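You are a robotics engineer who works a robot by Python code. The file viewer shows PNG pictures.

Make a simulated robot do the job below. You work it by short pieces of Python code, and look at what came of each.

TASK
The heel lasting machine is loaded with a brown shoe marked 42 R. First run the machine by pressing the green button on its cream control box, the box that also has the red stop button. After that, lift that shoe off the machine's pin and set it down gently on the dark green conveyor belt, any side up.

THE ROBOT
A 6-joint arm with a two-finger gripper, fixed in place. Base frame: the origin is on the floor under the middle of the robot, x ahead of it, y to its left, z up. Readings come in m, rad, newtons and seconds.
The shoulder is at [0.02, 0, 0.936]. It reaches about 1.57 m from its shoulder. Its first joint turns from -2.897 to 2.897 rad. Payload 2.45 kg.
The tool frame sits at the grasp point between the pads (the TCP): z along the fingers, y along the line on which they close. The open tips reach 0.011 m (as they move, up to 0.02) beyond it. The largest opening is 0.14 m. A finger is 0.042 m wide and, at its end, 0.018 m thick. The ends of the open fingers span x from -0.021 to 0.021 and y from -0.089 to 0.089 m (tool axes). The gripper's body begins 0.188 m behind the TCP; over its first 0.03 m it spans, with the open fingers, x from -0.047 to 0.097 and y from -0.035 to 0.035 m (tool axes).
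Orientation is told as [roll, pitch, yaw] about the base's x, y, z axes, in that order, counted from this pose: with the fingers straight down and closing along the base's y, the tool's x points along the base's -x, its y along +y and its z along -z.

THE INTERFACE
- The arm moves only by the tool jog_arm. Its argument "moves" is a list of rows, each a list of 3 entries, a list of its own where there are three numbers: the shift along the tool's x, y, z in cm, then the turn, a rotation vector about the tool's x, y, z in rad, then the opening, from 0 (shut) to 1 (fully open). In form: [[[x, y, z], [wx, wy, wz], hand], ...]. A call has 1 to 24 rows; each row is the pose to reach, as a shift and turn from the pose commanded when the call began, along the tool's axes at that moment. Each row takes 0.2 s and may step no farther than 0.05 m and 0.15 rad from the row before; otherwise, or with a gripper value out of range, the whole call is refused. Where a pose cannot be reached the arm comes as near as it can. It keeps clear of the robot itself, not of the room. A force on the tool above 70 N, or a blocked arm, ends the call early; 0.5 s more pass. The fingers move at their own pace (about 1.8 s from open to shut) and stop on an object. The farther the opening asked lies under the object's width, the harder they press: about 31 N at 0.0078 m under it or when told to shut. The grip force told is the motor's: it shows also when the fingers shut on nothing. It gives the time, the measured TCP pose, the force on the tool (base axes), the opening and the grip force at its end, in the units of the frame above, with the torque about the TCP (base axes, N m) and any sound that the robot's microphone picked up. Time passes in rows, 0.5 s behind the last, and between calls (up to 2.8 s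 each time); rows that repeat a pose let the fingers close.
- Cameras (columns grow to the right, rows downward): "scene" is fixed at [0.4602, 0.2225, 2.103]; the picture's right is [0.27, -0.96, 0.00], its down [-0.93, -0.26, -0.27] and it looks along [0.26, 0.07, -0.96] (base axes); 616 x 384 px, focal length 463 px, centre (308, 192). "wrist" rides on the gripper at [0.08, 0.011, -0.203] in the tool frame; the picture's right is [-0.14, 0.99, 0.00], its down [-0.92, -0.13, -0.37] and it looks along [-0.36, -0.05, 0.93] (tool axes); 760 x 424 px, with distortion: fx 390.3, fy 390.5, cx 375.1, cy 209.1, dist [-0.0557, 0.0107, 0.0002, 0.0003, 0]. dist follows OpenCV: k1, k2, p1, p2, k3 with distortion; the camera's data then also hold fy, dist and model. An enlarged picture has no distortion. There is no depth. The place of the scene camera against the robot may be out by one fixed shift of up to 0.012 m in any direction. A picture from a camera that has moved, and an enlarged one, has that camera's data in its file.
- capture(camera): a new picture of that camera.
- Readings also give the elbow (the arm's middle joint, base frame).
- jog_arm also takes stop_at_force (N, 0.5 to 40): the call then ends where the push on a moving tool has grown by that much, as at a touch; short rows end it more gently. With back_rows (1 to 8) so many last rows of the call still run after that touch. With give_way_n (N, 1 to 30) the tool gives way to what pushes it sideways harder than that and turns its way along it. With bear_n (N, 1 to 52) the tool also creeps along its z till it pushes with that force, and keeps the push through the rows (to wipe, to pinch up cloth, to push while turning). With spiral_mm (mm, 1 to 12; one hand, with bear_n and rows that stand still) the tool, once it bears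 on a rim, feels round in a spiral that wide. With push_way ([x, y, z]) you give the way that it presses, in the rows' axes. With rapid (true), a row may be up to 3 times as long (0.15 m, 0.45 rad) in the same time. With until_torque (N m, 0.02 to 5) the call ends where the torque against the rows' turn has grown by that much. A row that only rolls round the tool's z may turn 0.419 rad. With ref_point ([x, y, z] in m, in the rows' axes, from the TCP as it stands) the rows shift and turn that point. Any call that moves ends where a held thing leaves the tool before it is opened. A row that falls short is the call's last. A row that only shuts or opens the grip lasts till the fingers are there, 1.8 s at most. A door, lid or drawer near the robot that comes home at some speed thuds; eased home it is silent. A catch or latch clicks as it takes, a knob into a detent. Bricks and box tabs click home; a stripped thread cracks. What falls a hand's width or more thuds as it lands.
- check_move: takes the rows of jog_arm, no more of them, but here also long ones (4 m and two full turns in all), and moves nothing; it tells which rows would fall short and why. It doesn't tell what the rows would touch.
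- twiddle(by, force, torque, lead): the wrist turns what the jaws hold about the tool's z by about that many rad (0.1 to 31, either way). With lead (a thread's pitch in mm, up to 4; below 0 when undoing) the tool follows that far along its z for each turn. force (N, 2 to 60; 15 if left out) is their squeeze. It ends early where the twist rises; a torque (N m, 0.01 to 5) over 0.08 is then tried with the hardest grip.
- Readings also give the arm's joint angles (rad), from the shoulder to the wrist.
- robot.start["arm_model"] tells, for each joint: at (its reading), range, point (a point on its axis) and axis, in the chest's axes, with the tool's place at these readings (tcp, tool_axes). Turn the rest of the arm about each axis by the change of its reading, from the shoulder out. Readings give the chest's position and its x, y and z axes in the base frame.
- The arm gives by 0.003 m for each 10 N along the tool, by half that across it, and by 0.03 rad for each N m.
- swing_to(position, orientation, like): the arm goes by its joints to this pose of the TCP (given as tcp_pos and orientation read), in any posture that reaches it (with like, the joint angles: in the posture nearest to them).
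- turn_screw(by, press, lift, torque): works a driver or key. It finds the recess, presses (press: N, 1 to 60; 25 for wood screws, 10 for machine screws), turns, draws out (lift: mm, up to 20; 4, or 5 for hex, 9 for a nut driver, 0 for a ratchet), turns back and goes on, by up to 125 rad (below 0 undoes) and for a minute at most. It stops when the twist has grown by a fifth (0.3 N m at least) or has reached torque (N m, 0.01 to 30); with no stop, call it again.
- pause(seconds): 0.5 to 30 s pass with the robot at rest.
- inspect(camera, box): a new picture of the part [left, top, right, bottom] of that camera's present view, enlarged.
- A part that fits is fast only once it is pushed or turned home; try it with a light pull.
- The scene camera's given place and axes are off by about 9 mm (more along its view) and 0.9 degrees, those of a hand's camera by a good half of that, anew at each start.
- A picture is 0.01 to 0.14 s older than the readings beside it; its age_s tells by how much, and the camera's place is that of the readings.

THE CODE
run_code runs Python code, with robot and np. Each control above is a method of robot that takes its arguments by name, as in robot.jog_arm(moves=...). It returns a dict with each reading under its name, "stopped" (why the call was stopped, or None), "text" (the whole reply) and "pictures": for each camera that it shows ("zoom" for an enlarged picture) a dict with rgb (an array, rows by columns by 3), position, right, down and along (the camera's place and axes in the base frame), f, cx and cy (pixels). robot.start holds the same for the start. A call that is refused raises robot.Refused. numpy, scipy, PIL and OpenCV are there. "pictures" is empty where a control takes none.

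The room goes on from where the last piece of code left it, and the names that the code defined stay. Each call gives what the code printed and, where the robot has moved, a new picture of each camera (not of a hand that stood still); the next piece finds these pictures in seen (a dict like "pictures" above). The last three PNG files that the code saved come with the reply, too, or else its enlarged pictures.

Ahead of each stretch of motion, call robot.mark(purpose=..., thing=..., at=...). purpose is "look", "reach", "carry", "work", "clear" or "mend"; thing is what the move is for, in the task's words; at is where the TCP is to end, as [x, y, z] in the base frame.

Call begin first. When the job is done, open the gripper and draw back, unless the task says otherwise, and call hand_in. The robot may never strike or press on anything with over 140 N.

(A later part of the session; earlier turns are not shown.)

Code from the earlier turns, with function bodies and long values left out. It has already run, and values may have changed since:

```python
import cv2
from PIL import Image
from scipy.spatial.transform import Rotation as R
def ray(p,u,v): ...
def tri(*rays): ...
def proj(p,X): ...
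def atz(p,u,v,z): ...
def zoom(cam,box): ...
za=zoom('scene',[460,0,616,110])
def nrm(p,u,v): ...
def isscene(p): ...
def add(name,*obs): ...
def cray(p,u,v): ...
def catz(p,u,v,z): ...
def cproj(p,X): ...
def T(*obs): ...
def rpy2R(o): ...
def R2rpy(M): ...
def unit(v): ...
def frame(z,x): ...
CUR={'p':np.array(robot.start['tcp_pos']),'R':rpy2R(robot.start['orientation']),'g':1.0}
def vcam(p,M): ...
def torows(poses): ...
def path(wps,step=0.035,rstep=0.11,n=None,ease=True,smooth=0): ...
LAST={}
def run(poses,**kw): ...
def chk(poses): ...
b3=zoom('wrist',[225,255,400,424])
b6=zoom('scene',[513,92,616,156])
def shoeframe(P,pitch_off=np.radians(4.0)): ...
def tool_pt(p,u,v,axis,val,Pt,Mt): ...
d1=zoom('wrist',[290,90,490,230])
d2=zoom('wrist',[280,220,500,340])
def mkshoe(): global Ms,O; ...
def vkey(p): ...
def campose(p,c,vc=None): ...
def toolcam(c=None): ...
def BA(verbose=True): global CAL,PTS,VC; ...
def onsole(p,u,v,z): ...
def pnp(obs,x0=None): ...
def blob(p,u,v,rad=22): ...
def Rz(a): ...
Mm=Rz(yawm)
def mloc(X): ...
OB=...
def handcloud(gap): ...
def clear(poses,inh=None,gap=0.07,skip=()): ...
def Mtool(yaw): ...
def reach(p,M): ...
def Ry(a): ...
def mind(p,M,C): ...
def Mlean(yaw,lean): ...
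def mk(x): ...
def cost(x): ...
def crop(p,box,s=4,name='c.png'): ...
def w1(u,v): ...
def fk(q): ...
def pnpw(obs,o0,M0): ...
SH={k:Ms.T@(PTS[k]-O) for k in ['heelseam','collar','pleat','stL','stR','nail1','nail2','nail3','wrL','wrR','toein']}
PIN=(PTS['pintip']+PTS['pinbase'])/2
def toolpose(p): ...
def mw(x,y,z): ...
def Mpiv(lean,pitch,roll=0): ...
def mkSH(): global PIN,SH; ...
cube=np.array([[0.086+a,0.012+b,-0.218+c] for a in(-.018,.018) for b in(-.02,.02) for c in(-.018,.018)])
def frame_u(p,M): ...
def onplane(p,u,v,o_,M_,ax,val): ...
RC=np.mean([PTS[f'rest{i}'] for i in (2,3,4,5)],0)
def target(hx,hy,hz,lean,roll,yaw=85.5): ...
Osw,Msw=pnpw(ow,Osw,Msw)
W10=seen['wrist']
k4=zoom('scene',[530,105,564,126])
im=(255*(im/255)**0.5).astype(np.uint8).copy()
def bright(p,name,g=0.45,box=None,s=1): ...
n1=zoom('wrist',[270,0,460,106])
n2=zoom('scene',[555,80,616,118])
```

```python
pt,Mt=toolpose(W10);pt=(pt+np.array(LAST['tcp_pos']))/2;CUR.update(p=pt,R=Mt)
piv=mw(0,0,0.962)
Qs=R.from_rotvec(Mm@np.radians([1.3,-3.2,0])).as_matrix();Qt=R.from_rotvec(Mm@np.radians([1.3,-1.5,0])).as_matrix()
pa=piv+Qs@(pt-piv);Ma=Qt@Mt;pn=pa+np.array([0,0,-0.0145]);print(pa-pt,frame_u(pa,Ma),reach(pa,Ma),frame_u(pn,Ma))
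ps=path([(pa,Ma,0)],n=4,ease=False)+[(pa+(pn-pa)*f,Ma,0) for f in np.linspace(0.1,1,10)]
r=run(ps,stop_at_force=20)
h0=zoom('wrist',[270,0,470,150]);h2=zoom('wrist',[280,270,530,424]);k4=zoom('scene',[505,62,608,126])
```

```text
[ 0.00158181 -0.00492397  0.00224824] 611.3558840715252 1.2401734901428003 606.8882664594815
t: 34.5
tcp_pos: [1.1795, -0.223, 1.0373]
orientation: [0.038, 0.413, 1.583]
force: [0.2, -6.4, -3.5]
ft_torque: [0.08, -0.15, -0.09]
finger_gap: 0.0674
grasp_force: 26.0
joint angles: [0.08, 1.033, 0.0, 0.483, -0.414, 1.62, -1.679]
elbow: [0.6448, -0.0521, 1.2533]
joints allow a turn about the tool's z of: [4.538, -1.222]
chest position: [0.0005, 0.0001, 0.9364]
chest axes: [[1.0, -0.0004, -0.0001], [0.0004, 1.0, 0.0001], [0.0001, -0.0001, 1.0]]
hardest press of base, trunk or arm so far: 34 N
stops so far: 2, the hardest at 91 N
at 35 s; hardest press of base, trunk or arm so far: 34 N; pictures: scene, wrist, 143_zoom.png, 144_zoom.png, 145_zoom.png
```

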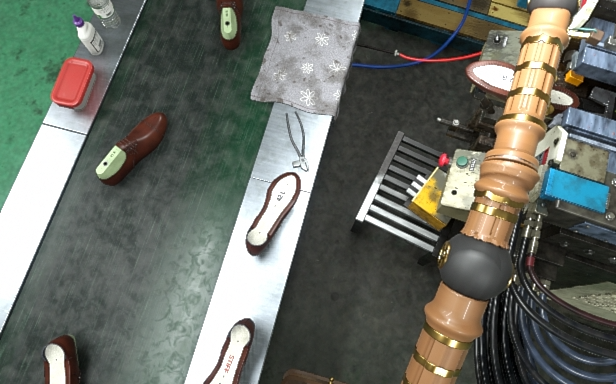

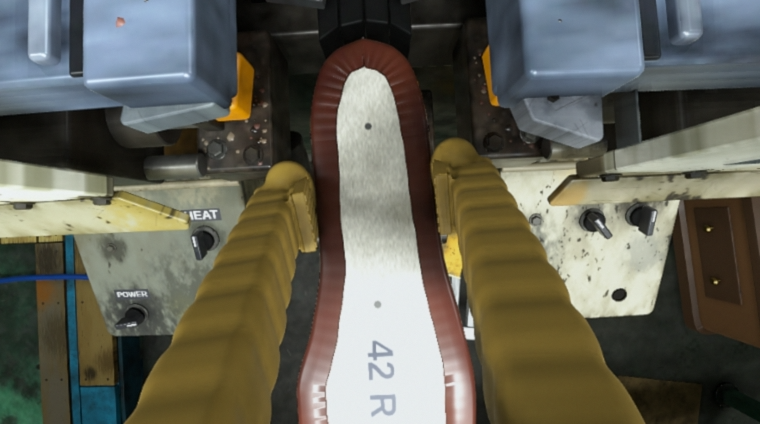

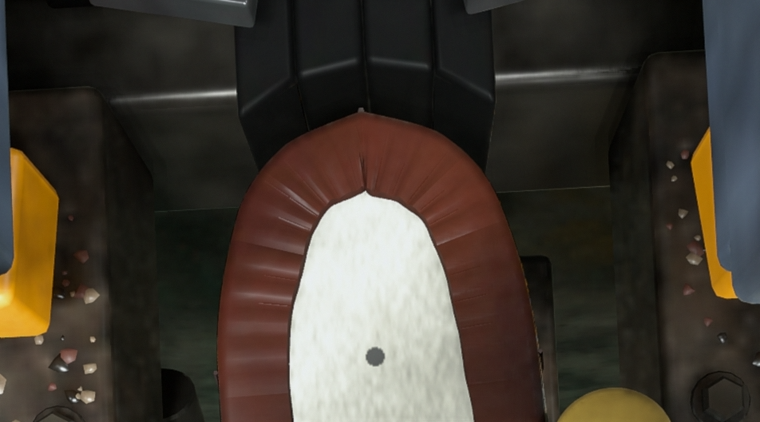

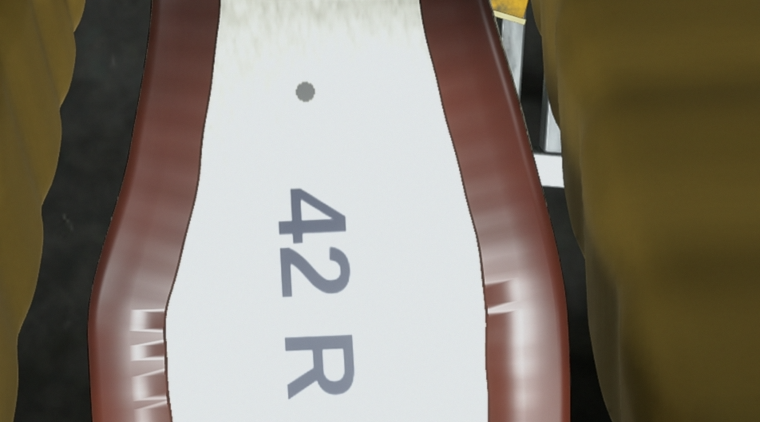

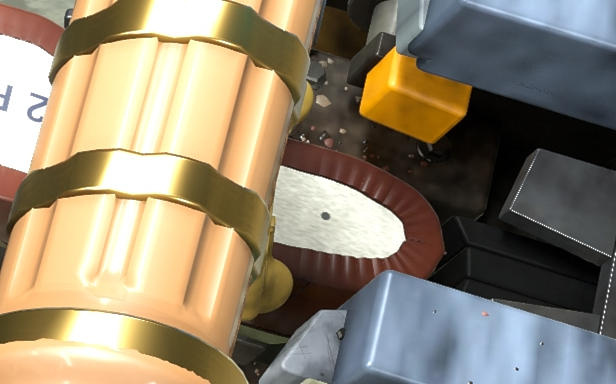

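```python
W11=seen['wrist']
ow=[('nail1',h0,375,356.5),('nail2',h2,305,91.5),('pleat',h0,365,190),('wrL',h2,165,310),('wrR',h2,485,285),('Rleg',h2,289,399),('four',h2,291,189),('heelseam',h0,361,113)]
inh=pnp(ow);a_s=inh[1].T@np.array([0,1.,0]);print('TCP in shoe',inh[1].T@-inh[0])
Osw,Msw=pnpw(ow,Osw,Msw)
k3=zoom('scene',[430,45,533,109])
for k in ['nail1','pleat','heelseam']: print(k,cproj(k4,Osw+Msw@SH[k]).round())
print('n3',cproj(k3,Osw+Msw@SH['nail3']).round())
print('rest in shoe',Msw.T@(RC-Osw));print(toolpose(W11)[0],R2rpy(toolpose(W11)[1]))
k5=zoom('scene',[530,105,564,126])
def gapimg(k5):
    im=k5['rgb'].astype(float);im=(255*(im/255)**0.5).astype(np.uint8).copy()
    for z,col in [(0.945,(255,0,0)),(0.955,(0,255,255))]:
        for x in np.linspace(-0.02,0.03,11):
            u,v=cproj(k5,mw(x,0.0135,z));cv2.circle(im,(int(round(u)),int(round(v))),1,col,-1)
    Image.fromarray(im).resize((1232,768),Image.BICUBIC).save('gap.png')
gapimg(k5);Image.fromarray(k3['rgb']).save('k3.png')
```

```text
origin [0.0358 0.0017 0.0239] rot deg [ -1.7  -25.03  -4.48] sd [0.0001 0.0001 0.0003] [0.66 0.26 0.18] res [-0.7  0.1  0.5 -3.2  0.1 -0.8  3.3  4.8 -2.9  4.6 -0.6 -3.   0.3 -3.
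 -0.   0.4]
TCP in shoe [0.04257161 0.00099974 0.00651372]
O [ 1.1754 -0.265   1.0291] yaw,pitch(+toe down),roll [85.85 -1.41 -0.52] hole(machine) [-0.0026 -0.0017  0.9412] res [-0.5  0.1  0.4 -2.7  0.1 -0.6  2.8  4.  -2.5  3.8 -0.5 -2.5  0.2 -2.5
 -0.   0.3]
nail1 [325. 219.]
pleat [407. 241.]
heelseam [444. 255.]
n3 [356. 179.]
rest in shoe [ 0.18757256 -0.00092748 -0.03364067]
[ 1.17740377 -0.2226827   1.03667479] [0.03777698 0.41135786 1.58379243]
at 35 s; hardest press of base, trunk or arm so far: 34 N; pictures: gap.png, k3.png
```

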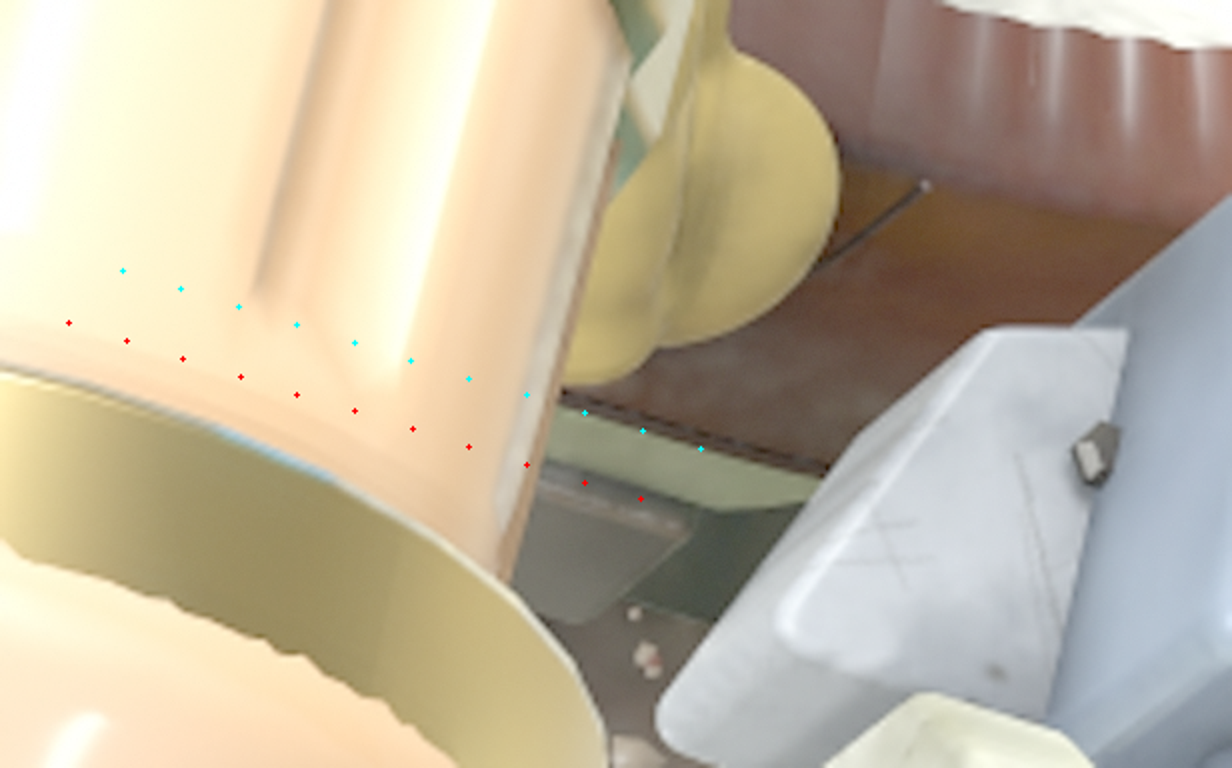

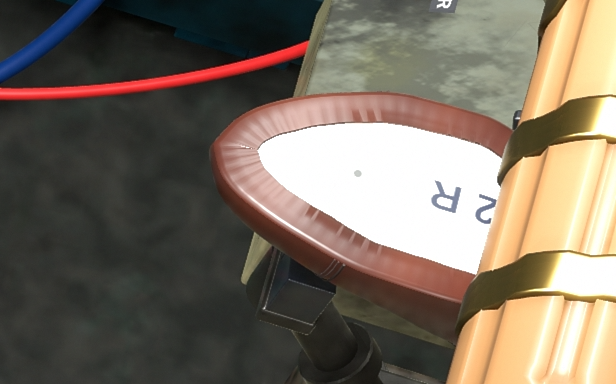

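```python
pt,Mt=toolpose(W11);pt=(pt+np.array(LAST['tcp_pos']))/2;CUR.update(p=pt,R=Mt)
OB['wip1']=([-0.02,0.072,1.055],[0.014,0.106,1.08]);OB['wip-1']=([-0.02,-0.115,1.055],[0.008,-0.07,1.08])
OB['shoe']=([-0.055,-0.037,0.95],[0.08,0.039,1.036]);OB['shoe2']=([0.08,-0.05,0.99],[0.25,0.053,1.042]);OB['box']=([-0.05,0.118,0.7],[0.175,0.31,0.822])
P=np.array([PTS[k] for k in ['cy0','cy1','cy2','cy3','bhole','wip0','wip1','wip2','wip3','dw0','dw1','dw2','dw3']]);nb=np.linalg.svd(P-P.mean(0))[2][2];nb*=np.sign(nb[2]);print('normal',nb,'button height',(PTS['button']-P.mean(0))@nb)
BT=PTS['button'].copy()
Mp=frame(-nb,[-0.075,-1,0]);pp=BT+nb*(0.02+0.03);print(pp,R2rpy(Mp))
M1=frame(-unit([-0.03,0.54,0.84]),Mt[:,0]);w1_=pt+np.array([0.001,0.024,0.046])
M2=frame(-unit([-0.03,0.48,0.87]),Mp[:,0])
g0=0.59
CUR['g']=g0
ps=path([(w1_,M1,g0),([1.10,-0.15,1.10],M2,0.3),([1.045,-0.08,1.04],M2,0.0),(pp+nb*0.04,Mp,0),(pp,Mp,0)],step=0.026,rstep=0.08,smooth=0.9)
ps=[(pt,Mt,g0)]+ps;print(len(ps))
for p,M,g in ps: print(p.round(3),round(g,2),round(frame_u(p,M)),reach(p,M).round(3))
clear(ps[4:],gap=0.082);clear(ps[:4],gap=0.082,skip=('shoe',));chk(ps)
```

```text
normal [0.02416253 0.37521197 0.92662406] button height 0.011511302917350277
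[ 1.02556644 -0.08026773  0.88348371] [-0.00462032  0.38543773  1.49419939]
20
[ 1.178 -0.223  1.037] 0.59 608 1.237
[ 1.179 -0.219  1.044] 0.59 606 1.235
[ 1.179 -0.211  1.059] 0.59 599 1.23
[ 1.176 -0.2    1.076] 0.59 589 1.219
[ 1.162 -0.189  1.086] 0.53 586 1.209
[ 1.142 -0.176  1.091] 0.45 582 1.193
[ 1.122 -0.163  1.095] 0.38 578 1.176
[ 1.103 -0.15   1.095] 0.31 572 1.16
[ 1.088 -0.135  1.087] 0.24 562 1.143
[ 1.076 -0.119  1.074] 0.17 549 1.127
[ 1.063 -0.103  1.06 ] 0.1 537 1.111
[ 1.052 -0.089  1.046] 0.03 526 1.096
[ 1.044 -0.079  1.027] 0.0 518 1.084
[ 1.039 -0.075  1.003] 0.0 514 1.077
[ 1.036 -0.073  0.979] 0.0 510 1.07
[ 1.032 -0.07   0.956] 0.0 506 1.063
[ 1.029 -0.068  0.932] 0.0 503 1.057
[ 1.026 -0.071  0.908] 0.0 502 1.05
[ 1.026 -0.077  0.891] 0.0 501 1.045
[ 1.026 -0.08   0.883] 0.0 501 1.043
[((np.float64(0.008), 5), ('hand', 'shoe2')), ((np.float64(0.023), 0), ('hand', 'wip1')), ((np.float64(0.024), 0), ('hand', 'shoe')), ((np.float64(0.027), 2), ('hand', 'guard1')), ((np.float64(0.031), 7), ('hand', 'rest')), ((np.float64(0.035), 15), ('hand', 'box')), ((np.float64(0.037), 0), ('hand', 'blue1'))]
[((np.float64(0.011), 0), ('hand', 'blue1')), ((np.float64(0.011), 2), ('hand', 'shoe2')), ((np.float64(0.012), 0), ('hand', 'wip1')), ((np.float64(0.02), 0), ('hand', 'wip-1')), ((np.float64(0.02), 1), ('hand', 'blue-1')), ((np.float64(0.022), 0), ('hand', 'yel1')), ((np.float64(0.03), 0), ('hand', 'yel-1'))]
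every row is in reach
at 35 s; hardest press of base, trunk or arm so far: 34 N; pictures: scene, wrist
```

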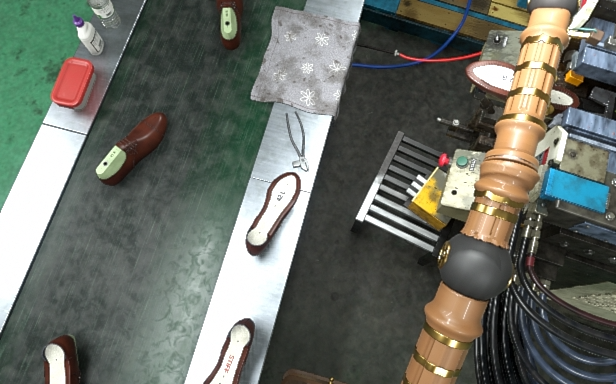

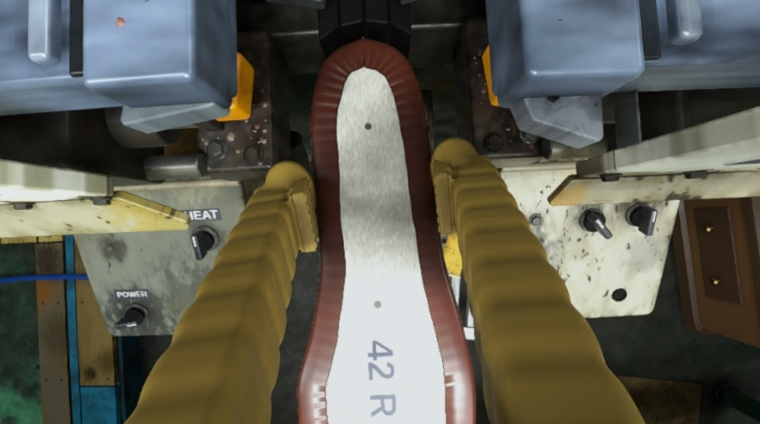

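```python
CUR['g']=g0
w1_=pt+np.array([0.001,0.027,0.054])
ps=[(pt,Mt,g0)]+path([(w1_,M1,g0)],n=5)
robot.mark(purpose='clear',thing='brown shoe 42 R on the pin',at=w1_.tolist())
r=run(ps)
h0=zoom('wrist',[270,30,470,180]);h2=zoom('wrist',[270,200,500,400])
```

```text
t: 37.4
tcp_pos: [1.18, -0.195, 1.0882]
orientation: [-0.029, 0.579, 1.581]
force: [-0.1, 1.0, -0.6]
ft_torque: [0.03, -0.02, 0.01]
finger_gap: 0.082
grasp_force: 0.1
joint angles: [0.017, 0.955, 0.0, 0.602, -0.579, 1.538, -1.602]
elbow: [0.6189, -0.0104, 1.3001]
joints allow a turn about the tool's z of: [4.538, -1.396]
chest position: [0.0005, 0.0002, 0.9364]
chest axes: [[1.0, -0.0004, -0.0001], [0.0004, 1.0, 0.0], [0.0001, 0.0, 1.0]]
hardest press of base, trunk or arm so far: 34 N
stops so far: 2, the hardest at 91 N
at 37 s; hardest press of base, trunk or arm so far: 34 N; pictures: scene, wrist, 152_zoom.png, 153_zoom.png
```

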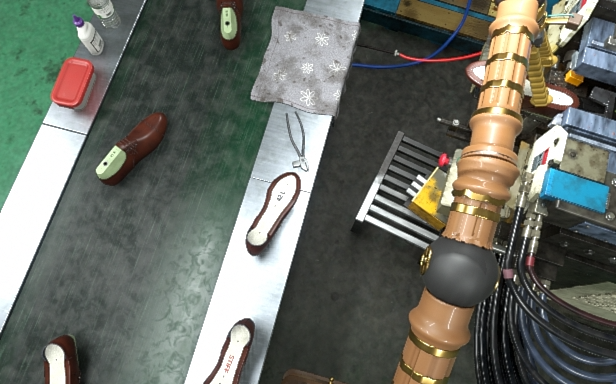

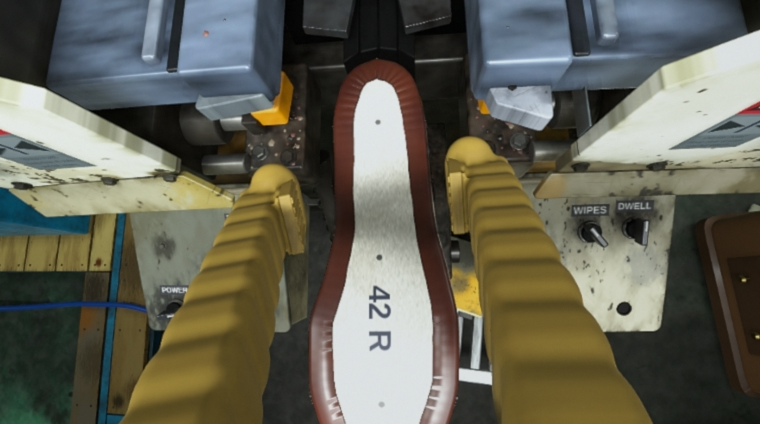

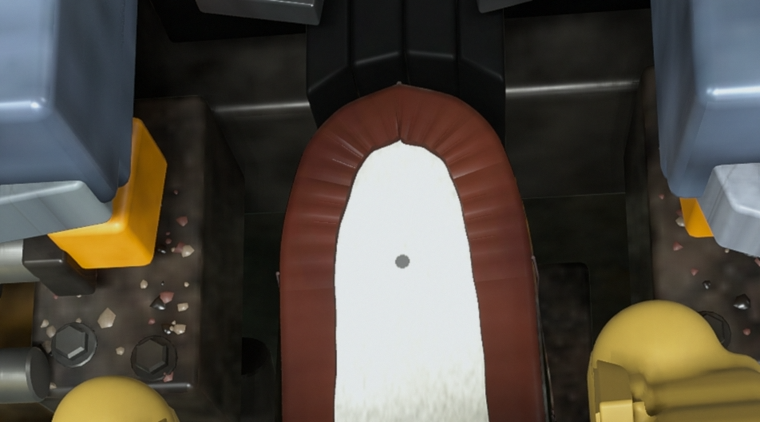

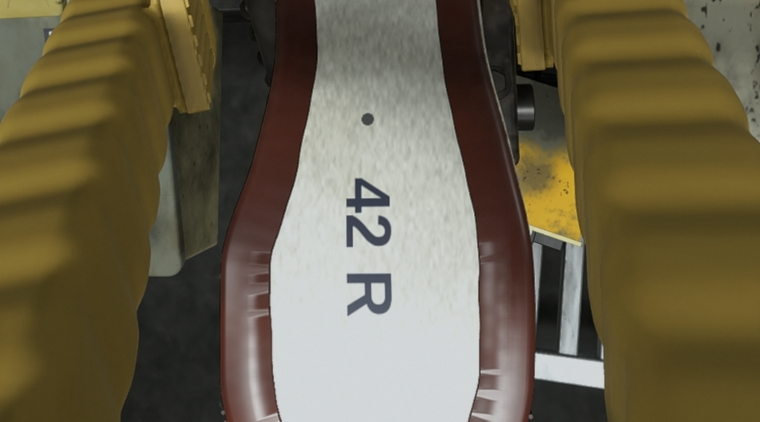

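```python
W12=seen['wrist']
ow=[('nail1',h0,402,261.5),('nail2',h2,367.5,119),('pleat',h0,400,140),('wrL',h2,270,252),('wrR',h2,478,243),('Rleg',h2,347,317),('four',h2,358,178),('heelseam',h0,399,85),('nail3',W12,381.5,404.5)]
Oseat,Mseat=pnpw(ow,Osw,Msw)
pt,Mt=toolpose(W12);CUR.update(p=pt,R=Mt)
ps=path([([1.10,-0.15,1.105],M2,0.25),([1.036,-0.08,1.05],M2,0.0),(pp+nb*0.04,Mp,0),(pp,Mp,0)],step=0.028,rstep=0.08,smooth=0.9)
print(len(ps));clear(ps[:5],gap=0.082);clear(ps[5:],gap=0.04);print(max(frame_u(p,M) for p,M,g in ps))
robot.mark(purpose='reach',thing='green button on the cream control box',at=pp.tolist())
r=run(ps)
o1=zoom('wrist',[280,80,480,240])
```

```text
O [ 1.1765 -0.2666  1.0288] yaw,pitch(+toe down),roll [85.74 -3.49 -8.97] hole(machine) [-9.00e-04 -1.59e-02  9.42e-01] res [-1.2 -1.4  0.7 -5.3  0.  -0.7  0.3  4.6  0.4  8.5  0.9 -0.8 -1.6 -3.1
  0.1  2.2  0.1 -4. ]
16
[((np.float64(0.021), 0), ('hand', 'shoe2')), ((np.float64(0.023), 0), ('hand', 'wip1')), ((np.float64(0.025), 2), ('hand', 'guard1')), ((np.float64(0.027), 0), ('hand', 'shoe')), ((np.float64(0.035), 0), ('hand', 'blue1')), ((np.float64(0.042), 0), ('hand', 'wip-1')), ((np.float64(0.047), 0), ('hand', 'blue-1'))]
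[((np.float64(0.023), 0), ('hand', 'shoe2')), ((np.float64(0.035), 10), ('hand', 'box')), ((np.float64(0.054), 1), ('hand', 'rest')), ((np.float64(0.057), 0), ('hand', 'shoe')), ((np.float64(0.065), 0), ('hand', 'guard1')), ((np.float64(0.077), 0), ('hand', 'flap1')), ((np.float64(0.087), 0), ('hand', 'wip1'))]
586.6286628824837
t: 41.3
tcp_pos: [1.0253, -0.0791, 0.8839]
orientation: [-0.003, 0.379, 1.5]
force: [-1.0, -0.5, 0.2]
ft_torque: [0.0, 0.02, 0.0]
finger_gap: 0.0
grasp_force: 28.8
joint angles: [-0.04, 0.752, 0.0, 1.344, -0.421, 1.122, -1.26]
elbow: [0.5338, 0.019, 1.4158]
joints allow a turn about the tool's z of: [4.189, -1.745]
chest position: [0.0005, 0.0002, 0.9364]
chest axes: [[1.0, -0.0004, -0.0001], [0.0004, 1.0, 0.0], [0.0001, 0.0, 1.0]]
hardest press of base, trunk or arm so far: 34 N
stops so far: 2, the hardest at 91 N
at 41 s; hardest press of base, trunk or arm so far: 34 N; pictures: scene, wrist, 156_zoom.png
```

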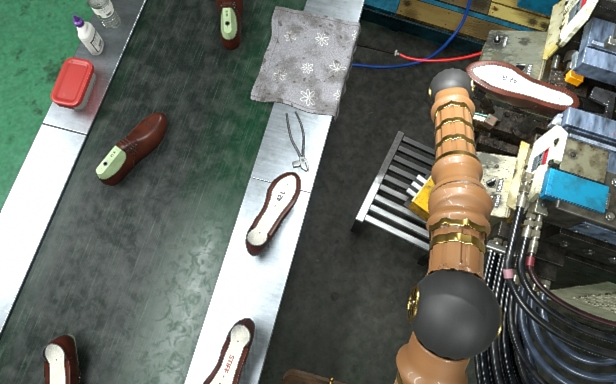

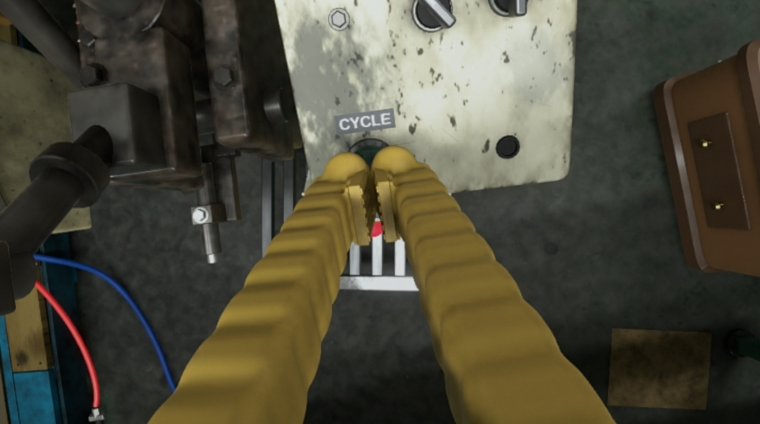

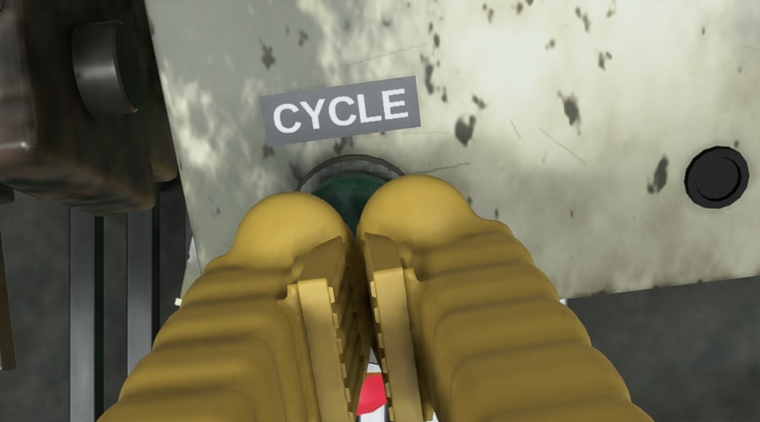

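```python
W13=seen['wrist']
print('button',cproj(o1,BT).round(),[cproj(o1,PTS[k]).round() for k in ['cy0','cy1','cy2','cy3','bhole']])
pt,Mt=toolpose(W13);print('button in tool',Mt.T@(BT-pt))
s_pre=zoom('scene',[460,45,600,132]);k5=zoom('scene',[530,105,564,126]);gapimg(k5);Image.fromarray(s_pre['rgb']).save('spre.png')
ow2=[o for o in ow if o[0]!='wrR']
Oseat,Mseat=pnpw(ow2,Osw,Msw)
for k in ['nail1','nail2','nail3','pleat']: print(k,cproj(s_pre,Oseat+Mseat@SH[k]).round())
```

```text
button [354. 241.] [array([255., 102.]), array([412.,  82.]), array([419., 131.]), array([267., 154.]), array([716., 184.])]
button in tool [ 0.00170478 -0.00229122  0.04969004]
O [ 1.1761 -0.2661  1.0293] yaw,pitch(+toe down),roll [85.76 -3.08 -3.13] hole(machine) [-0.001  -0.0065  0.9416] res [ 0.1 -0.9  0.4 -3.5  0.5 -0.8  0.5  6.2  0.2  0.8 -2.3 -1.1  0.9  1.8
 -0.1 -2.5]
nail1 [439. 235.]
nail2 [283. 176.]
nail3 [136. 126.]
pleat [499. 253.]
at 41 s; hardest press of base, trunk or arm so far: 34 N; pictures: gap.png, spre.png
```

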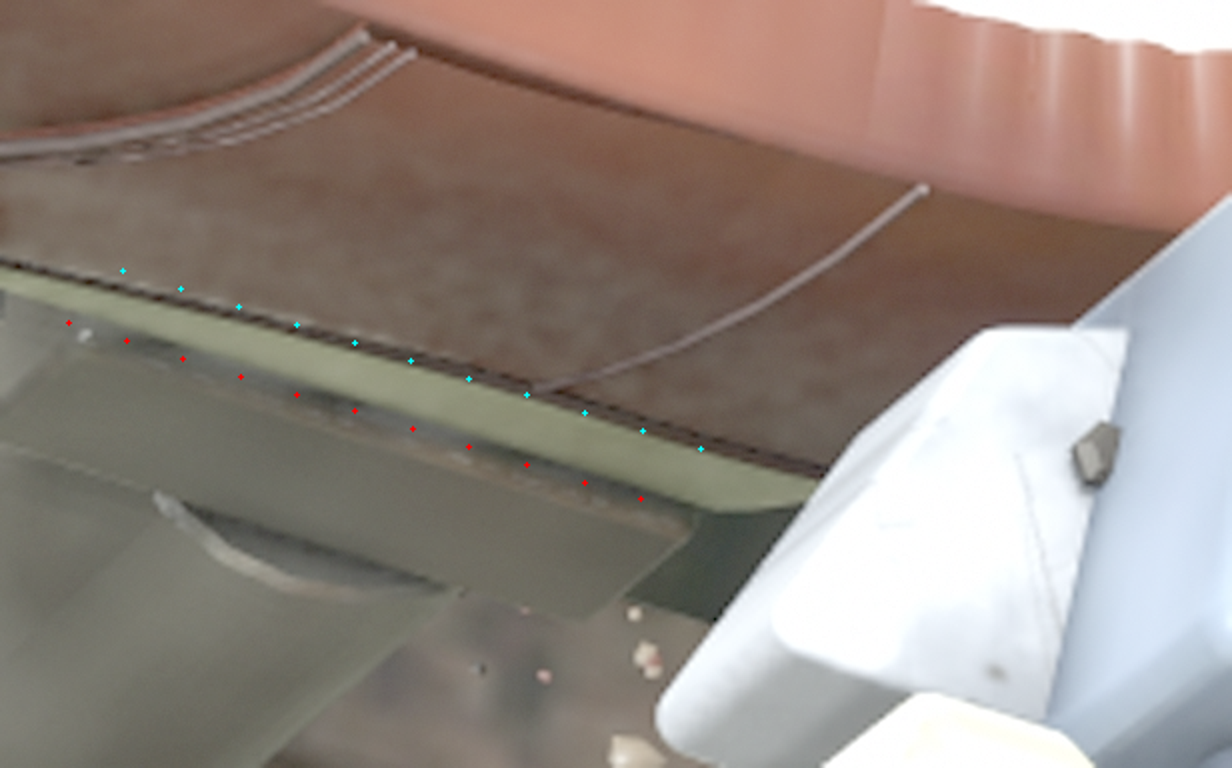

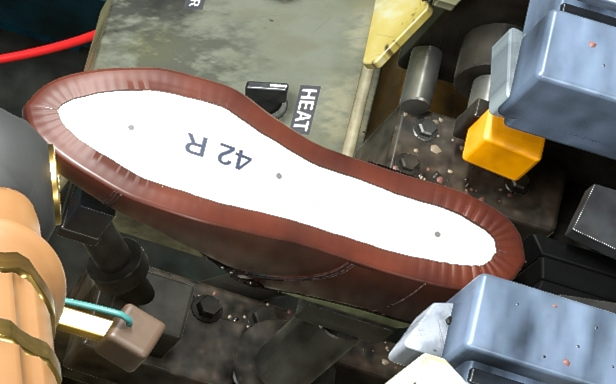

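```python
CUR.update(p=pt,R=Mt)
zz=[0.5,1.0,1.5,2.0,2.4,2.7,2.9,3.1,3.3,3.5,3.7,3.9,4.1]
rows=[[[0.2*min(1,z/2),-0.15*min(1,z/2),z],[0,0,0],0.0] for z in zz]
rows+=[[[0.2,-0.15,4.1-d],[0,0,0],0.0] for d in (0.0,1.0,3.0,5.0,6.0)]
robot.mark(purpose='work',thing='green button on the cream control box',at=(BT+nb*0.015).tolist())
r=robot.jog_arm(moves=rows,stop_at_force=14,back_rows=5);print(r['text']);LAST.update(r)
CUR.update(p=np.array(r['tcp_pos']),R=rpy2R(r['orientation']),g=0.0)
s1=zoom('scene',[460,45,616,142])
```

```text
t: 45.8
tcp_pos: [1.0282, -0.0702, 0.9106]
orientation: [-0.003, 0.379, 1.5]
force: [-0.4, 0.2, 0.0]
ft_torque: [0.01, 0.02, 0.03]
finger_gap: 0.0
grasp_force: 28.7
joint angles: [-0.049, 0.74, 0.0, 1.314, -0.414, 1.164, -1.272]
elbow: [0.5282, 0.0255, 1.4189]
joints allow a turn about the tool's z of: [4.189, -1.745]
a touch in row 12; it went on from row 14
chest position: [0.0005, 0.0002, 0.9364]
chest axes: [[1.0, -0.0004, -0.0001], [0.0004, 1.0, 0.0], [0.0001, 0.0, 1.0]]
heard: click
hardest press of base, trunk or arm so far: 34 N
stops so far: 2, the hardest at 91 N
at 46 s; hardest press of base, trunk or arm so far: 34 N; pictures: scene, wrist, 161_zoom.png
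```

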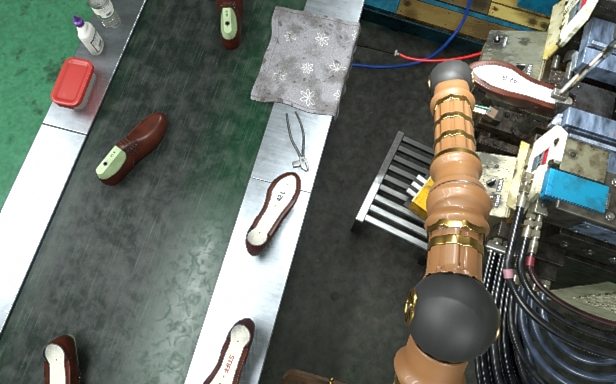

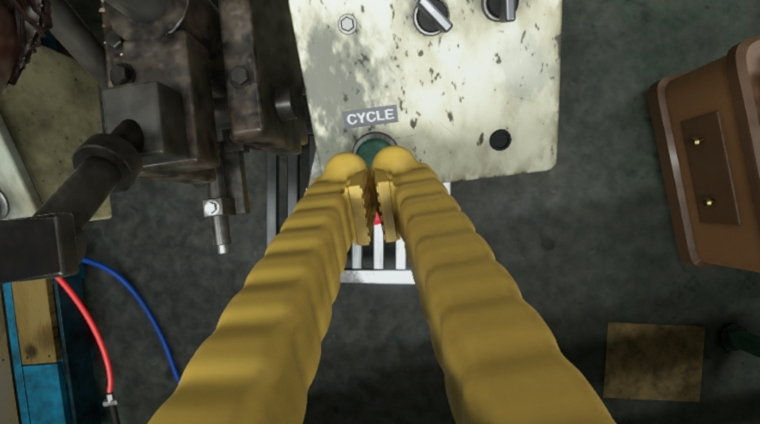

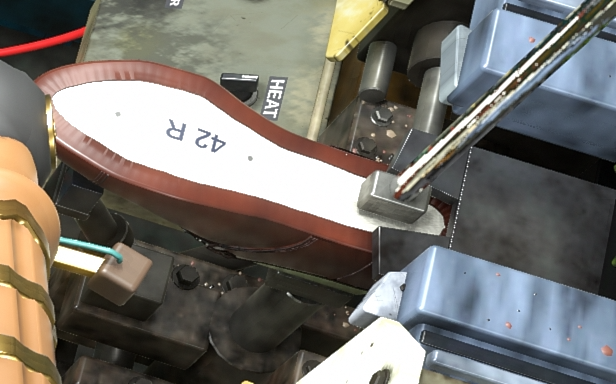

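```python
s2=zoom('scene',[513,0,616,110])
r=robot.pause(seconds=3);print(r['text'])
s3=zoom('scene',[460,10,616,142])
```

```text
t: 48.8
tcp_pos: [1.0282, -0.0702, 0.9106]
orientation: [-0.003, 0.379, 1.5]
force: [0.5, 0.0, 0.3]
mean force: [-0.03, 0.11, -0.02]
ft_torque: [0.04, 0.01, -0.01]
finger_gap: 0.0
grasp_force: 28.5
joint angles: [-0.049, 0.74, 0.0, 1.312, -0.414, 1.164, -1.272]
elbow: [0.5282, 0.0255, 1.4189]
chest position: [0.0005, 0.0002, 0.9364]
chest axes: [[1.0, -0.0004, -0.0001], [0.0004, 1.0, 0.0], [0.0001, 0.0, 1.0]]
hardest press of base, trunk or arm so far: 34 N
stops so far: 2, the hardest at 91 N
at 49 s; hardest press of base, trunk or arm so far: 34 N; pictures: scene, wrist, 163_zoom.png, 165_zoom.png
```

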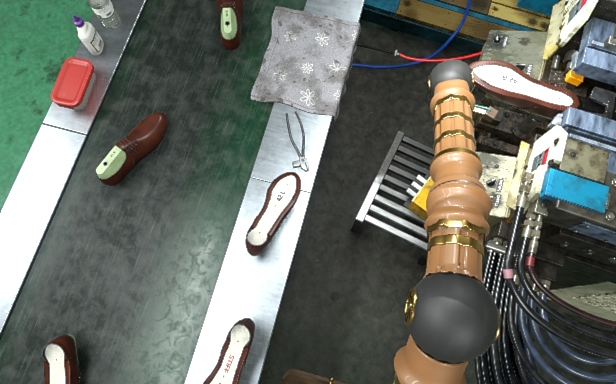

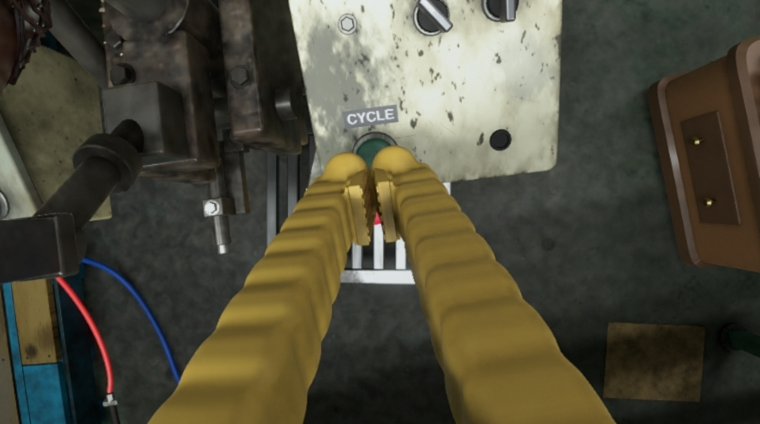

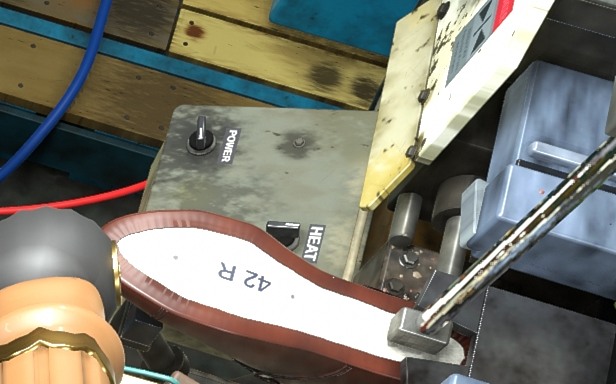

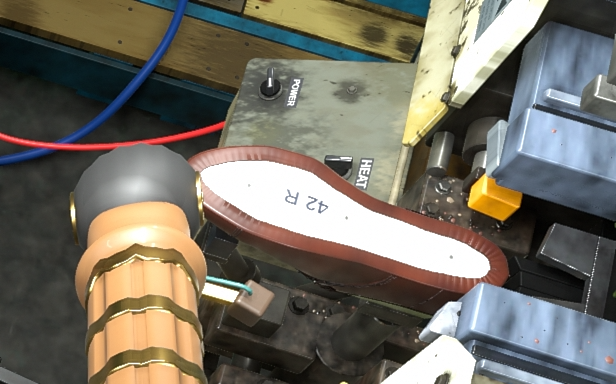

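```python
s4=zoom('scene',[460,10,616,142]);print('change',np.abs(s4['rgb'].astype(float)-s3['rgb']).mean())
fl=[catz(s1,u,v,1.05) for u,v in [(365,190),(378,171),(432,187),(422,207)]];print('foot low',[mloc(f).round(3) for f in fl])
def atx(p,u,v,x):
    o,d=cray(p,u,v);return o+d*(x-o[0])/d[0]
print('foot raised corner',[ (x,atx(za,594,150,x).round(3),atx(za,606,133,x).round(3)) for x in (fl[0][0],)],fl[0])
# outline from the pre-grasp view
def outline(p,rows):
    im=p['rgb'].astype(int);red=(im[...,0]>im[...,1]+14)&(im[...,0]>im[...,2]+14)&(im[...,1]<im[...,0]*0.72)
    for v in rows:
        u=np.nonzero(red[v,130:600])[0]+130;a,b=onsole(p,u.min(),v,-0.012),onsole(p,u.max(),v,-0.012);print(v,a[:2].round(4),b[:2].round(4))
for p,pts_ in [(d1,[((177,120),(441,100)),((185,200),(455,190)),((200,290),(468,280)),((225,380),(482,365)),((233,420),(490,420))]),(d2,[((207,5),(499,5)),((217,70),(514,60)),((218,130),(533,110)),((212,210),(556,190)),((201,290),(571,260))])]:
    for a,b in pts_: print(onsole(p,*a,-0.012)[:2].round(4),onsole(p,*b,-0.012)[:2].round(4))
L1,L2,L3=PTS['L1'],PTS['L2'],PTS['L3'];print('42L',L1,L2,L3,np.degrees(np.arcsin((L1-L3)[2]/np.linalg.norm(L1-L3))))
S9=seen['scene']
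for nm,uv in [('41heel',(105,180)),('41toe',(164,116)),('41 side',(140,162)),('far edge',(88,135)),('far edge2',(0,335)),('near edge',(183,384)),('cloth',(250,99)),('bl shoe',(75,338)),('39 heel',(232,49))]: print(nm,catz(S9,*uv,0.70).round(3))
```

```text
change 0.82454145247114
foot low [array([0.023, 0.004, 1.05 ]), array([ 0.018, -0.012,  1.05 ]), array([-0.017, -0.012,  1.05 ]), array([-0.014,  0.004,  1.05 ])]
foot raised corner [(np.float64(1.1722240519897509), array([ 1.172, -0.244,  1.269]), array([ 1.172, -0.241,  1.285]))] [ 1.17222405 -0.23672416  1.05      ]
[-0.0102 -0.033 ] [-0.0061  0.0345]
[ 0.0107 -0.0349] [0.0177 0.0358]
[ 0.0359 -0.0355] [0.0429 0.0369]
[ 0.0631 -0.0333] [0.0682 0.0384]
[ 0.0756 -0.0332] [0.0854 0.0392]
[ 0.0672 -0.0328] [0.0768 0.0383]
[ 0.0851 -0.0334] [0.0923 0.0407]
[ 0.1021 -0.036 ] [0.1071 0.0443]
[ 0.1255 -0.0415] [0.1315 0.0484]
[ 0.15   -0.0487] [0.1537 0.0508]
42L [0.6738524  0.41609092 0.80385166] [0.76773394 0.39945606 0.77744985] [0.85165422 0.38489665 0.74741668] 17.36075015003784
41heel [0.728 0.955 0.7  ]
41toe [0.987 0.851 0.7  ]
41 side [0.814 0.87  0.7  ]
far edge [0.858 1.067 0.7  ]
far edge2 [0.21  1.071 0.7  ]
near edge [0.22  0.517 0.7  ]
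cloth [1.121 0.594 0.7  ]
bl shoe [0.258 0.859 0.7  ]
39 heel [1.289 0.71  0.7  ]
at 49 s; hardest press of base, trunk or arm so far: 34 N; pictures: 167_zoom.png
```

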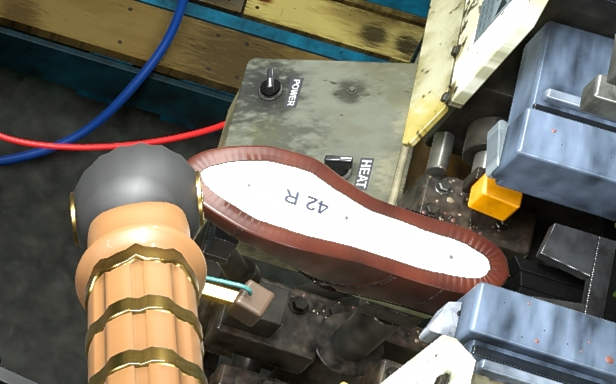

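```python
OB['hold']=([-0.05,-0.03,1.24],[0.028,0.03,1.29]);OB['holdtop']=([-0.1,-0.06,1.29],[0.05,0.06,1.6])
def handcloud(gap):
    P=[]
    for z in np.linspace(0.02,-0.188,22):
        yo=np.interp(z,[-0.188,-0.01,0.02],[0.04,gap/2+0.024,gap/2+0.021])
        for x in (-0.025,0,0.025):
            for s in (-1,1): P+=[[x,s*yo,z],[x,s*(yo-0.021),z]]
    for z in (-0.188,-0.22,-0.26):
        for x in (-0.05,0,0.045):
            for y in (-0.045,0,0.045): P.append([x,y,z])
    return np.r_[np.array(P),cube]
s5=zoom('scene',[460,45,600,132])
Oseat,Mseat=pnpw([o for o in ow if o[0]!='wrR']+[('nail1',s5,437,234),('nail2',s5,279,176),('nail3',s5,131,127),('pleat',s5,496,251)],Oseat,Mseat)
Oseat=np.array([1.1755,-0.2645,1.031]);Mseat=R.from_euler('ZYX',np.radians([85.8,-1.8,-0.3])).as_matrix()
for k in ['nail1','nail2','nail3','pleat']: print(k,cproj(s5,Oseat+Mseat@SH[k]).round())
def grasp(Os,Msx,lean=30,xs=0.069,zs=-0.021):
    y=Msx@unit([-0.045,1,0.0]);z=-(Mm@np.array([np.sin(np.radians(lean)),0,np.cos(np.radians(lean))]));z=unit(z-y*(z@y))
    return Os+Msx@np.array([xs,0.0028,zs]),np.c_[np.cross(y,z),y,z]
pg2,Mg2=grasp(Oseat,Mseat);print(pg2,R2rpy(Mg2),reach(pg2,Mg2))
ppre=pg2+Mm@np.array([0.016,0,0.075]);Mpre=Ry(-0.035)@grasp(Oseat,Mseat,32)[1];print(reach(ppre,Mpre))
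pt,Mt=toolpose(seen['wrist']) if 'wrist' in seen else (CUR['p'],CUR['R']);print(pt,CUR['p']);CUR.update(p=(pt+CUR['p'])/2,R=Mt)
Mmid=frame(-unit([-0.06,0.52,0.85]),Mpre[:,0])
ps=path([([1.033,-0.075,1.06],Mmid,0.35),([1.11,-0.13,1.115],Mmid,0.76),(ppre+[-0.01,0.006,0.015],Mpre,0.76),(ppre,Mpre,0.76)],step=0.028,rstep=0.08,smooth=0.9)
print(len(ps),max(reach(p,M) for p,M,g in ps));clear(ps[:5],gap=0.06);clear(ps[5:],gap=0.107);chk(ps)
clear([(ppre+(pg2-ppre)*f,Mg2,0) for f in np.linspace(0,1,8)],gap=0.107,skip=('shoe','shoe2'))
```

```text
O [ 1.1761 -0.2659  1.0291] yaw,pitch(+toe down),roll [85.73 -2.58 -2.25] hole(machine) [-0.0016 -0.0052  0.9413] res [ 0.1 -0.3  0.3 -2.4  0.4 -0.6  1.   6.7  0.1  0.9 -2.5 -0.2  0.9  1.7
 -0.2 -3.4  1.1  0.6  1.5  0.3  2.1  0.1  1.5  1. ]
nail1 [438. 234.]
nail2 [279. 176.]
nail3 [131. 128.]
pleat [498. 251.]
[ 1.1779165  -0.19486394  1.01216334] [-0.00766571  0.52320401  1.53844619] 1.2136275578747646
1.227543355582591
[ 1.02827267 -0.07027197  0.9107482 ] [ 1.0282 -0.0702  0.9106]
15 1.227543355582591
[((np.float64(0.05), 4), ('hand', 'shoe2')), ((np.float64(0.059), 3), ('hand', 'rest')), ((np.float64(0.072), 0), ('hand', 'box')), ((np.float64(0.08), 2), ('hand', 'restpost')), ((np.float64(0.087), 4), ('hand', 'flap1')), ((np.float64(0.093), 4), ('hand', 'shoe')), ((np.float64(0.106), 4), ('hand', 'guard1'))]
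[((np.float64(0.013), 9), ('hand', 'shoe2')), ((np.float64(0.026), 9), ('hand', 'shoe')), ((np.float64(0.032), 9), ('hand', 'wip1')), ((np.float64(0.034), 7), ('hand', 'guard1')), ((np.float64(0.035), 0), ('hand', 'rest')), ((np.float64(0.046), 9), ('hand', 'blue1')), ((np.float64(0.046), 9), ('hand', 'wip-1'))]
every row is in reach
[((np.float64(0.026), 3), ('hand', 'wip1')), ((np.float64(0.034), 3), ('hand', 'holdtop')), ((np.float64(0.037), 5), ('hand', 'blue1')), ((np.float64(0.038), 7), ('hand', 'rust1')), ((np.float64(0.039), 3), ('hand', 'wip-1')), ((np.float64(0.041), 7), ('hand', 'flap1')), ((np.float64(0.042), 7), ('hand', 'rust-1'))]
at 49 s; hardest press of base, trunk or arm so far: 34 N; pictures: scene, wrist, 168_zoom.png
```

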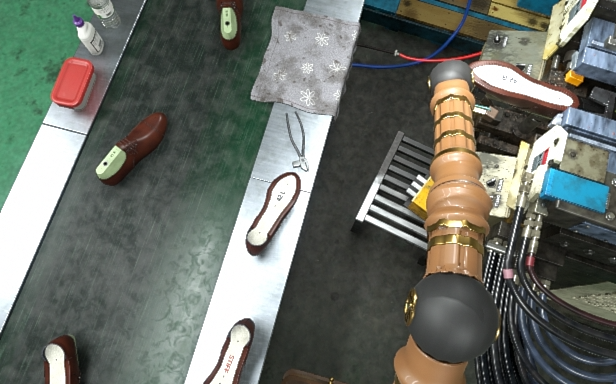

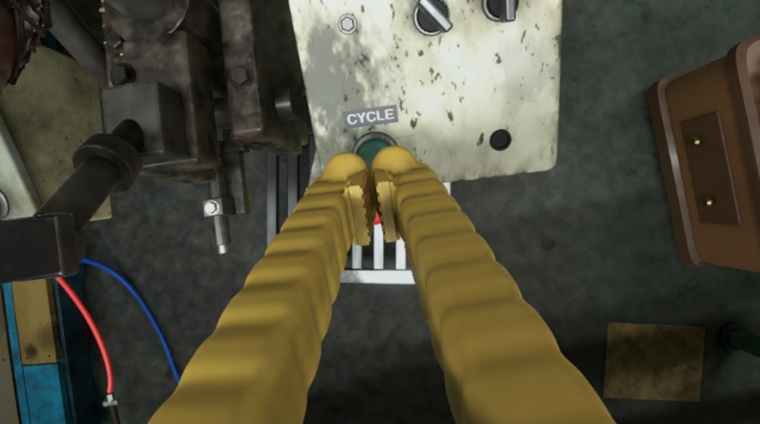

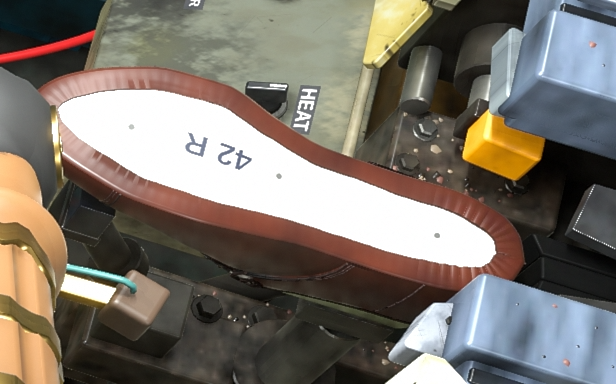

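```python
robot.mark(purpose='reach',thing='brown shoe 42 R on the pin',at=pg2.tolist())
r=run(ps)
h0=zoom('wrist',[270,0,470,150]);h2=zoom('wrist',[270,180,500,400])
```

```text
t: 52.2
tcp_pos: [1.1774, -0.1777, 1.0872]
orientation: [-0.045, 0.556, 1.513]
force: [-0.3, 0.0, -0.5]
ft_torque: [-0.02, -0.01, -0.03]
finger_gap: 0.1064
grasp_force: 0.1
joint angles: [0.007, 0.97, 0.0, 0.564, -0.557, 1.583, -1.546]
elbow: [0.626, -0.0048, 1.2925]
joints allow a turn about the tool's z of: [4.538, -1.396]
chest position: [0.0006, 0.0002, 0.9364]
chest axes: [[1.0, -0.0004, -0.0002], [0.0004, 1.0, 0.0], [0.0002, 0.0, 1.0]]
hardest press of base, trunk or arm so far: 34 N
stops so far: 2, the hardest at 91 N
at 52 s; hardest press of base, trunk or arm so far: 34 N; pictures: scene, wrist, 172_zoom.png, 173_zoom.png
```

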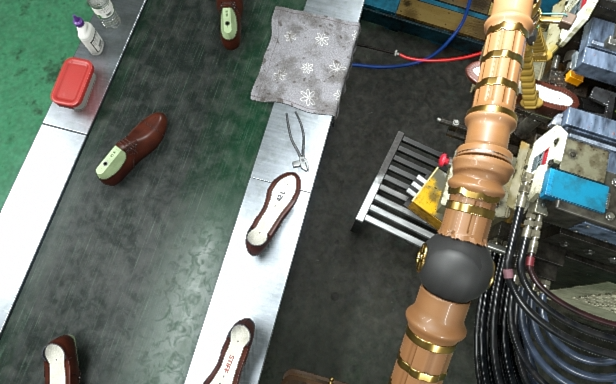

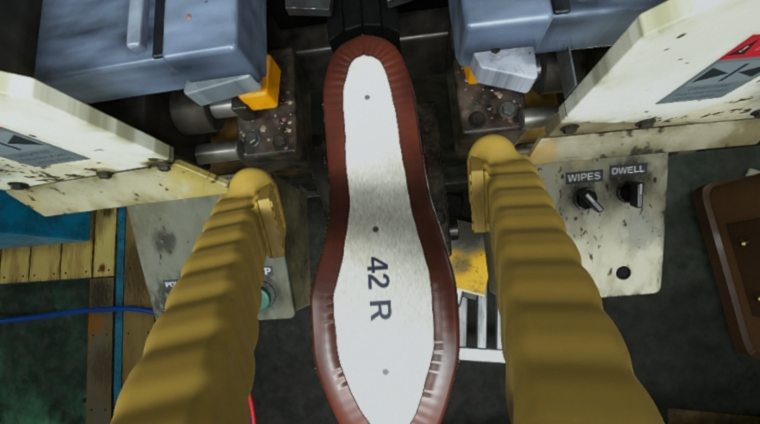

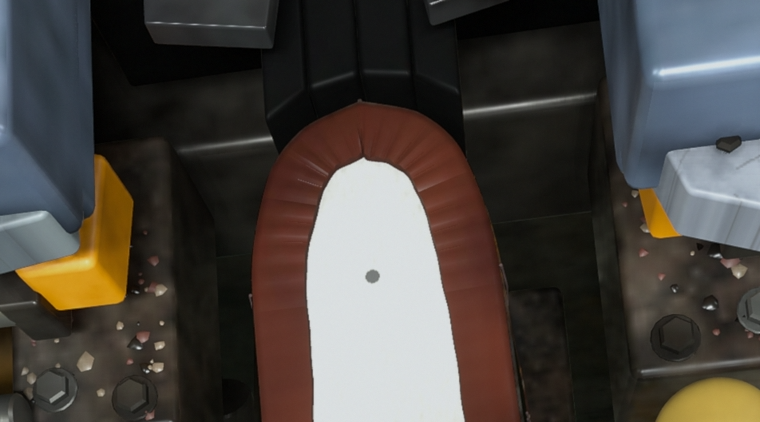

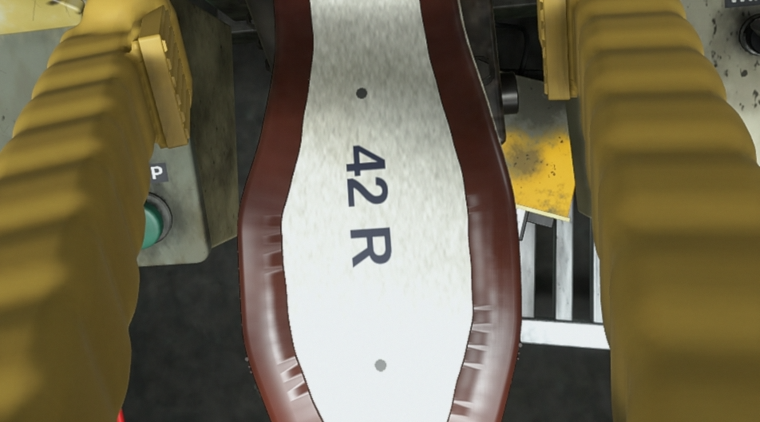

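```python
W14=seen['wrist']
ow=[('nail1',h0,372.5,276),('nail2',h2,361.5,93),('nail3',h2,380.5,365.5),('pleat',h0,364,156),('wrL',h2,282,217),('Rleg',h2,353,268),('four',h2,354,145),('heelseam',h0,360,101)]
Ox,Mx=pnpw(ow,Oseat,Mseat)
print(mloc(Ox+Mx@np.array([0.069,0.0028,0])),mloc(Oseat+Mseat@np.array([0.069,0.0028,0])))
pt,Mt=toolpose(W14);print(pt,R2rpy(Mt));CUR.update(p=(pt+np.array(LAST['tcp_pos']))/2,R=Mt)
pg2,Mg2=grasp(Oseat,Mseat)
ps=path([(pg2,Mg2,0.72)],n=8,ease=False)
r=run(ps,stop_at_force=8)
h1=zoom('wrist',[260,90,500,270])
```

```text
O [ 1.1746 -0.2644  1.028 ] yaw,pitch(+toe down),roll [ 85.02  -2.95 -11.77] hole(machine) [ 1.00e-04 -1.81e-02  9.42e-01] res [-1.2 -1.   0.7 -3.  -0.7 -2.6  0.5 -1.1 -1.   4.   0.4  1.6  0.6 -0.2
  0.8  2.1]
[0.06481542 0.001843   1.03098802] [0.0647787  0.00192776 1.03315269]
[ 1.17635735 -0.1755027   1.08597678] [-0.04463923  0.55442916  1.51145273]
t: 56.3
tcp_pos: [1.1795, -0.1962, 1.0134]
orientation: [-0.008, 0.528, 1.54]
force: [0.2, 0.6, 0.4]
ft_torque: [0.0, 0.01, 0.02]
finger_gap: 0.1011
grasp_force: 0.1
joint angles: [0.03, 0.984, 0.0, 0.66, -0.531, 1.497, -1.534]
elbow: [0.6313, -0.0192, 1.2842]
joints allow a turn about the tool's z of: [4.538, -1.396]
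chest position: [0.0006, 0.0002, 0.9364]
chest axes: [[1.0, -0.0004, -0.0002], [0.0004, 1.0, 0.0], [0.0002, 0.0, 1.0]]
hardest press of base, trunk or arm so far: 34 N
stops so far: 2, the hardest at 91 N
at 56 s; hardest press of base, trunk or arm so far: 34 N; pictures: scene, wrist, 176_zoom.png
```

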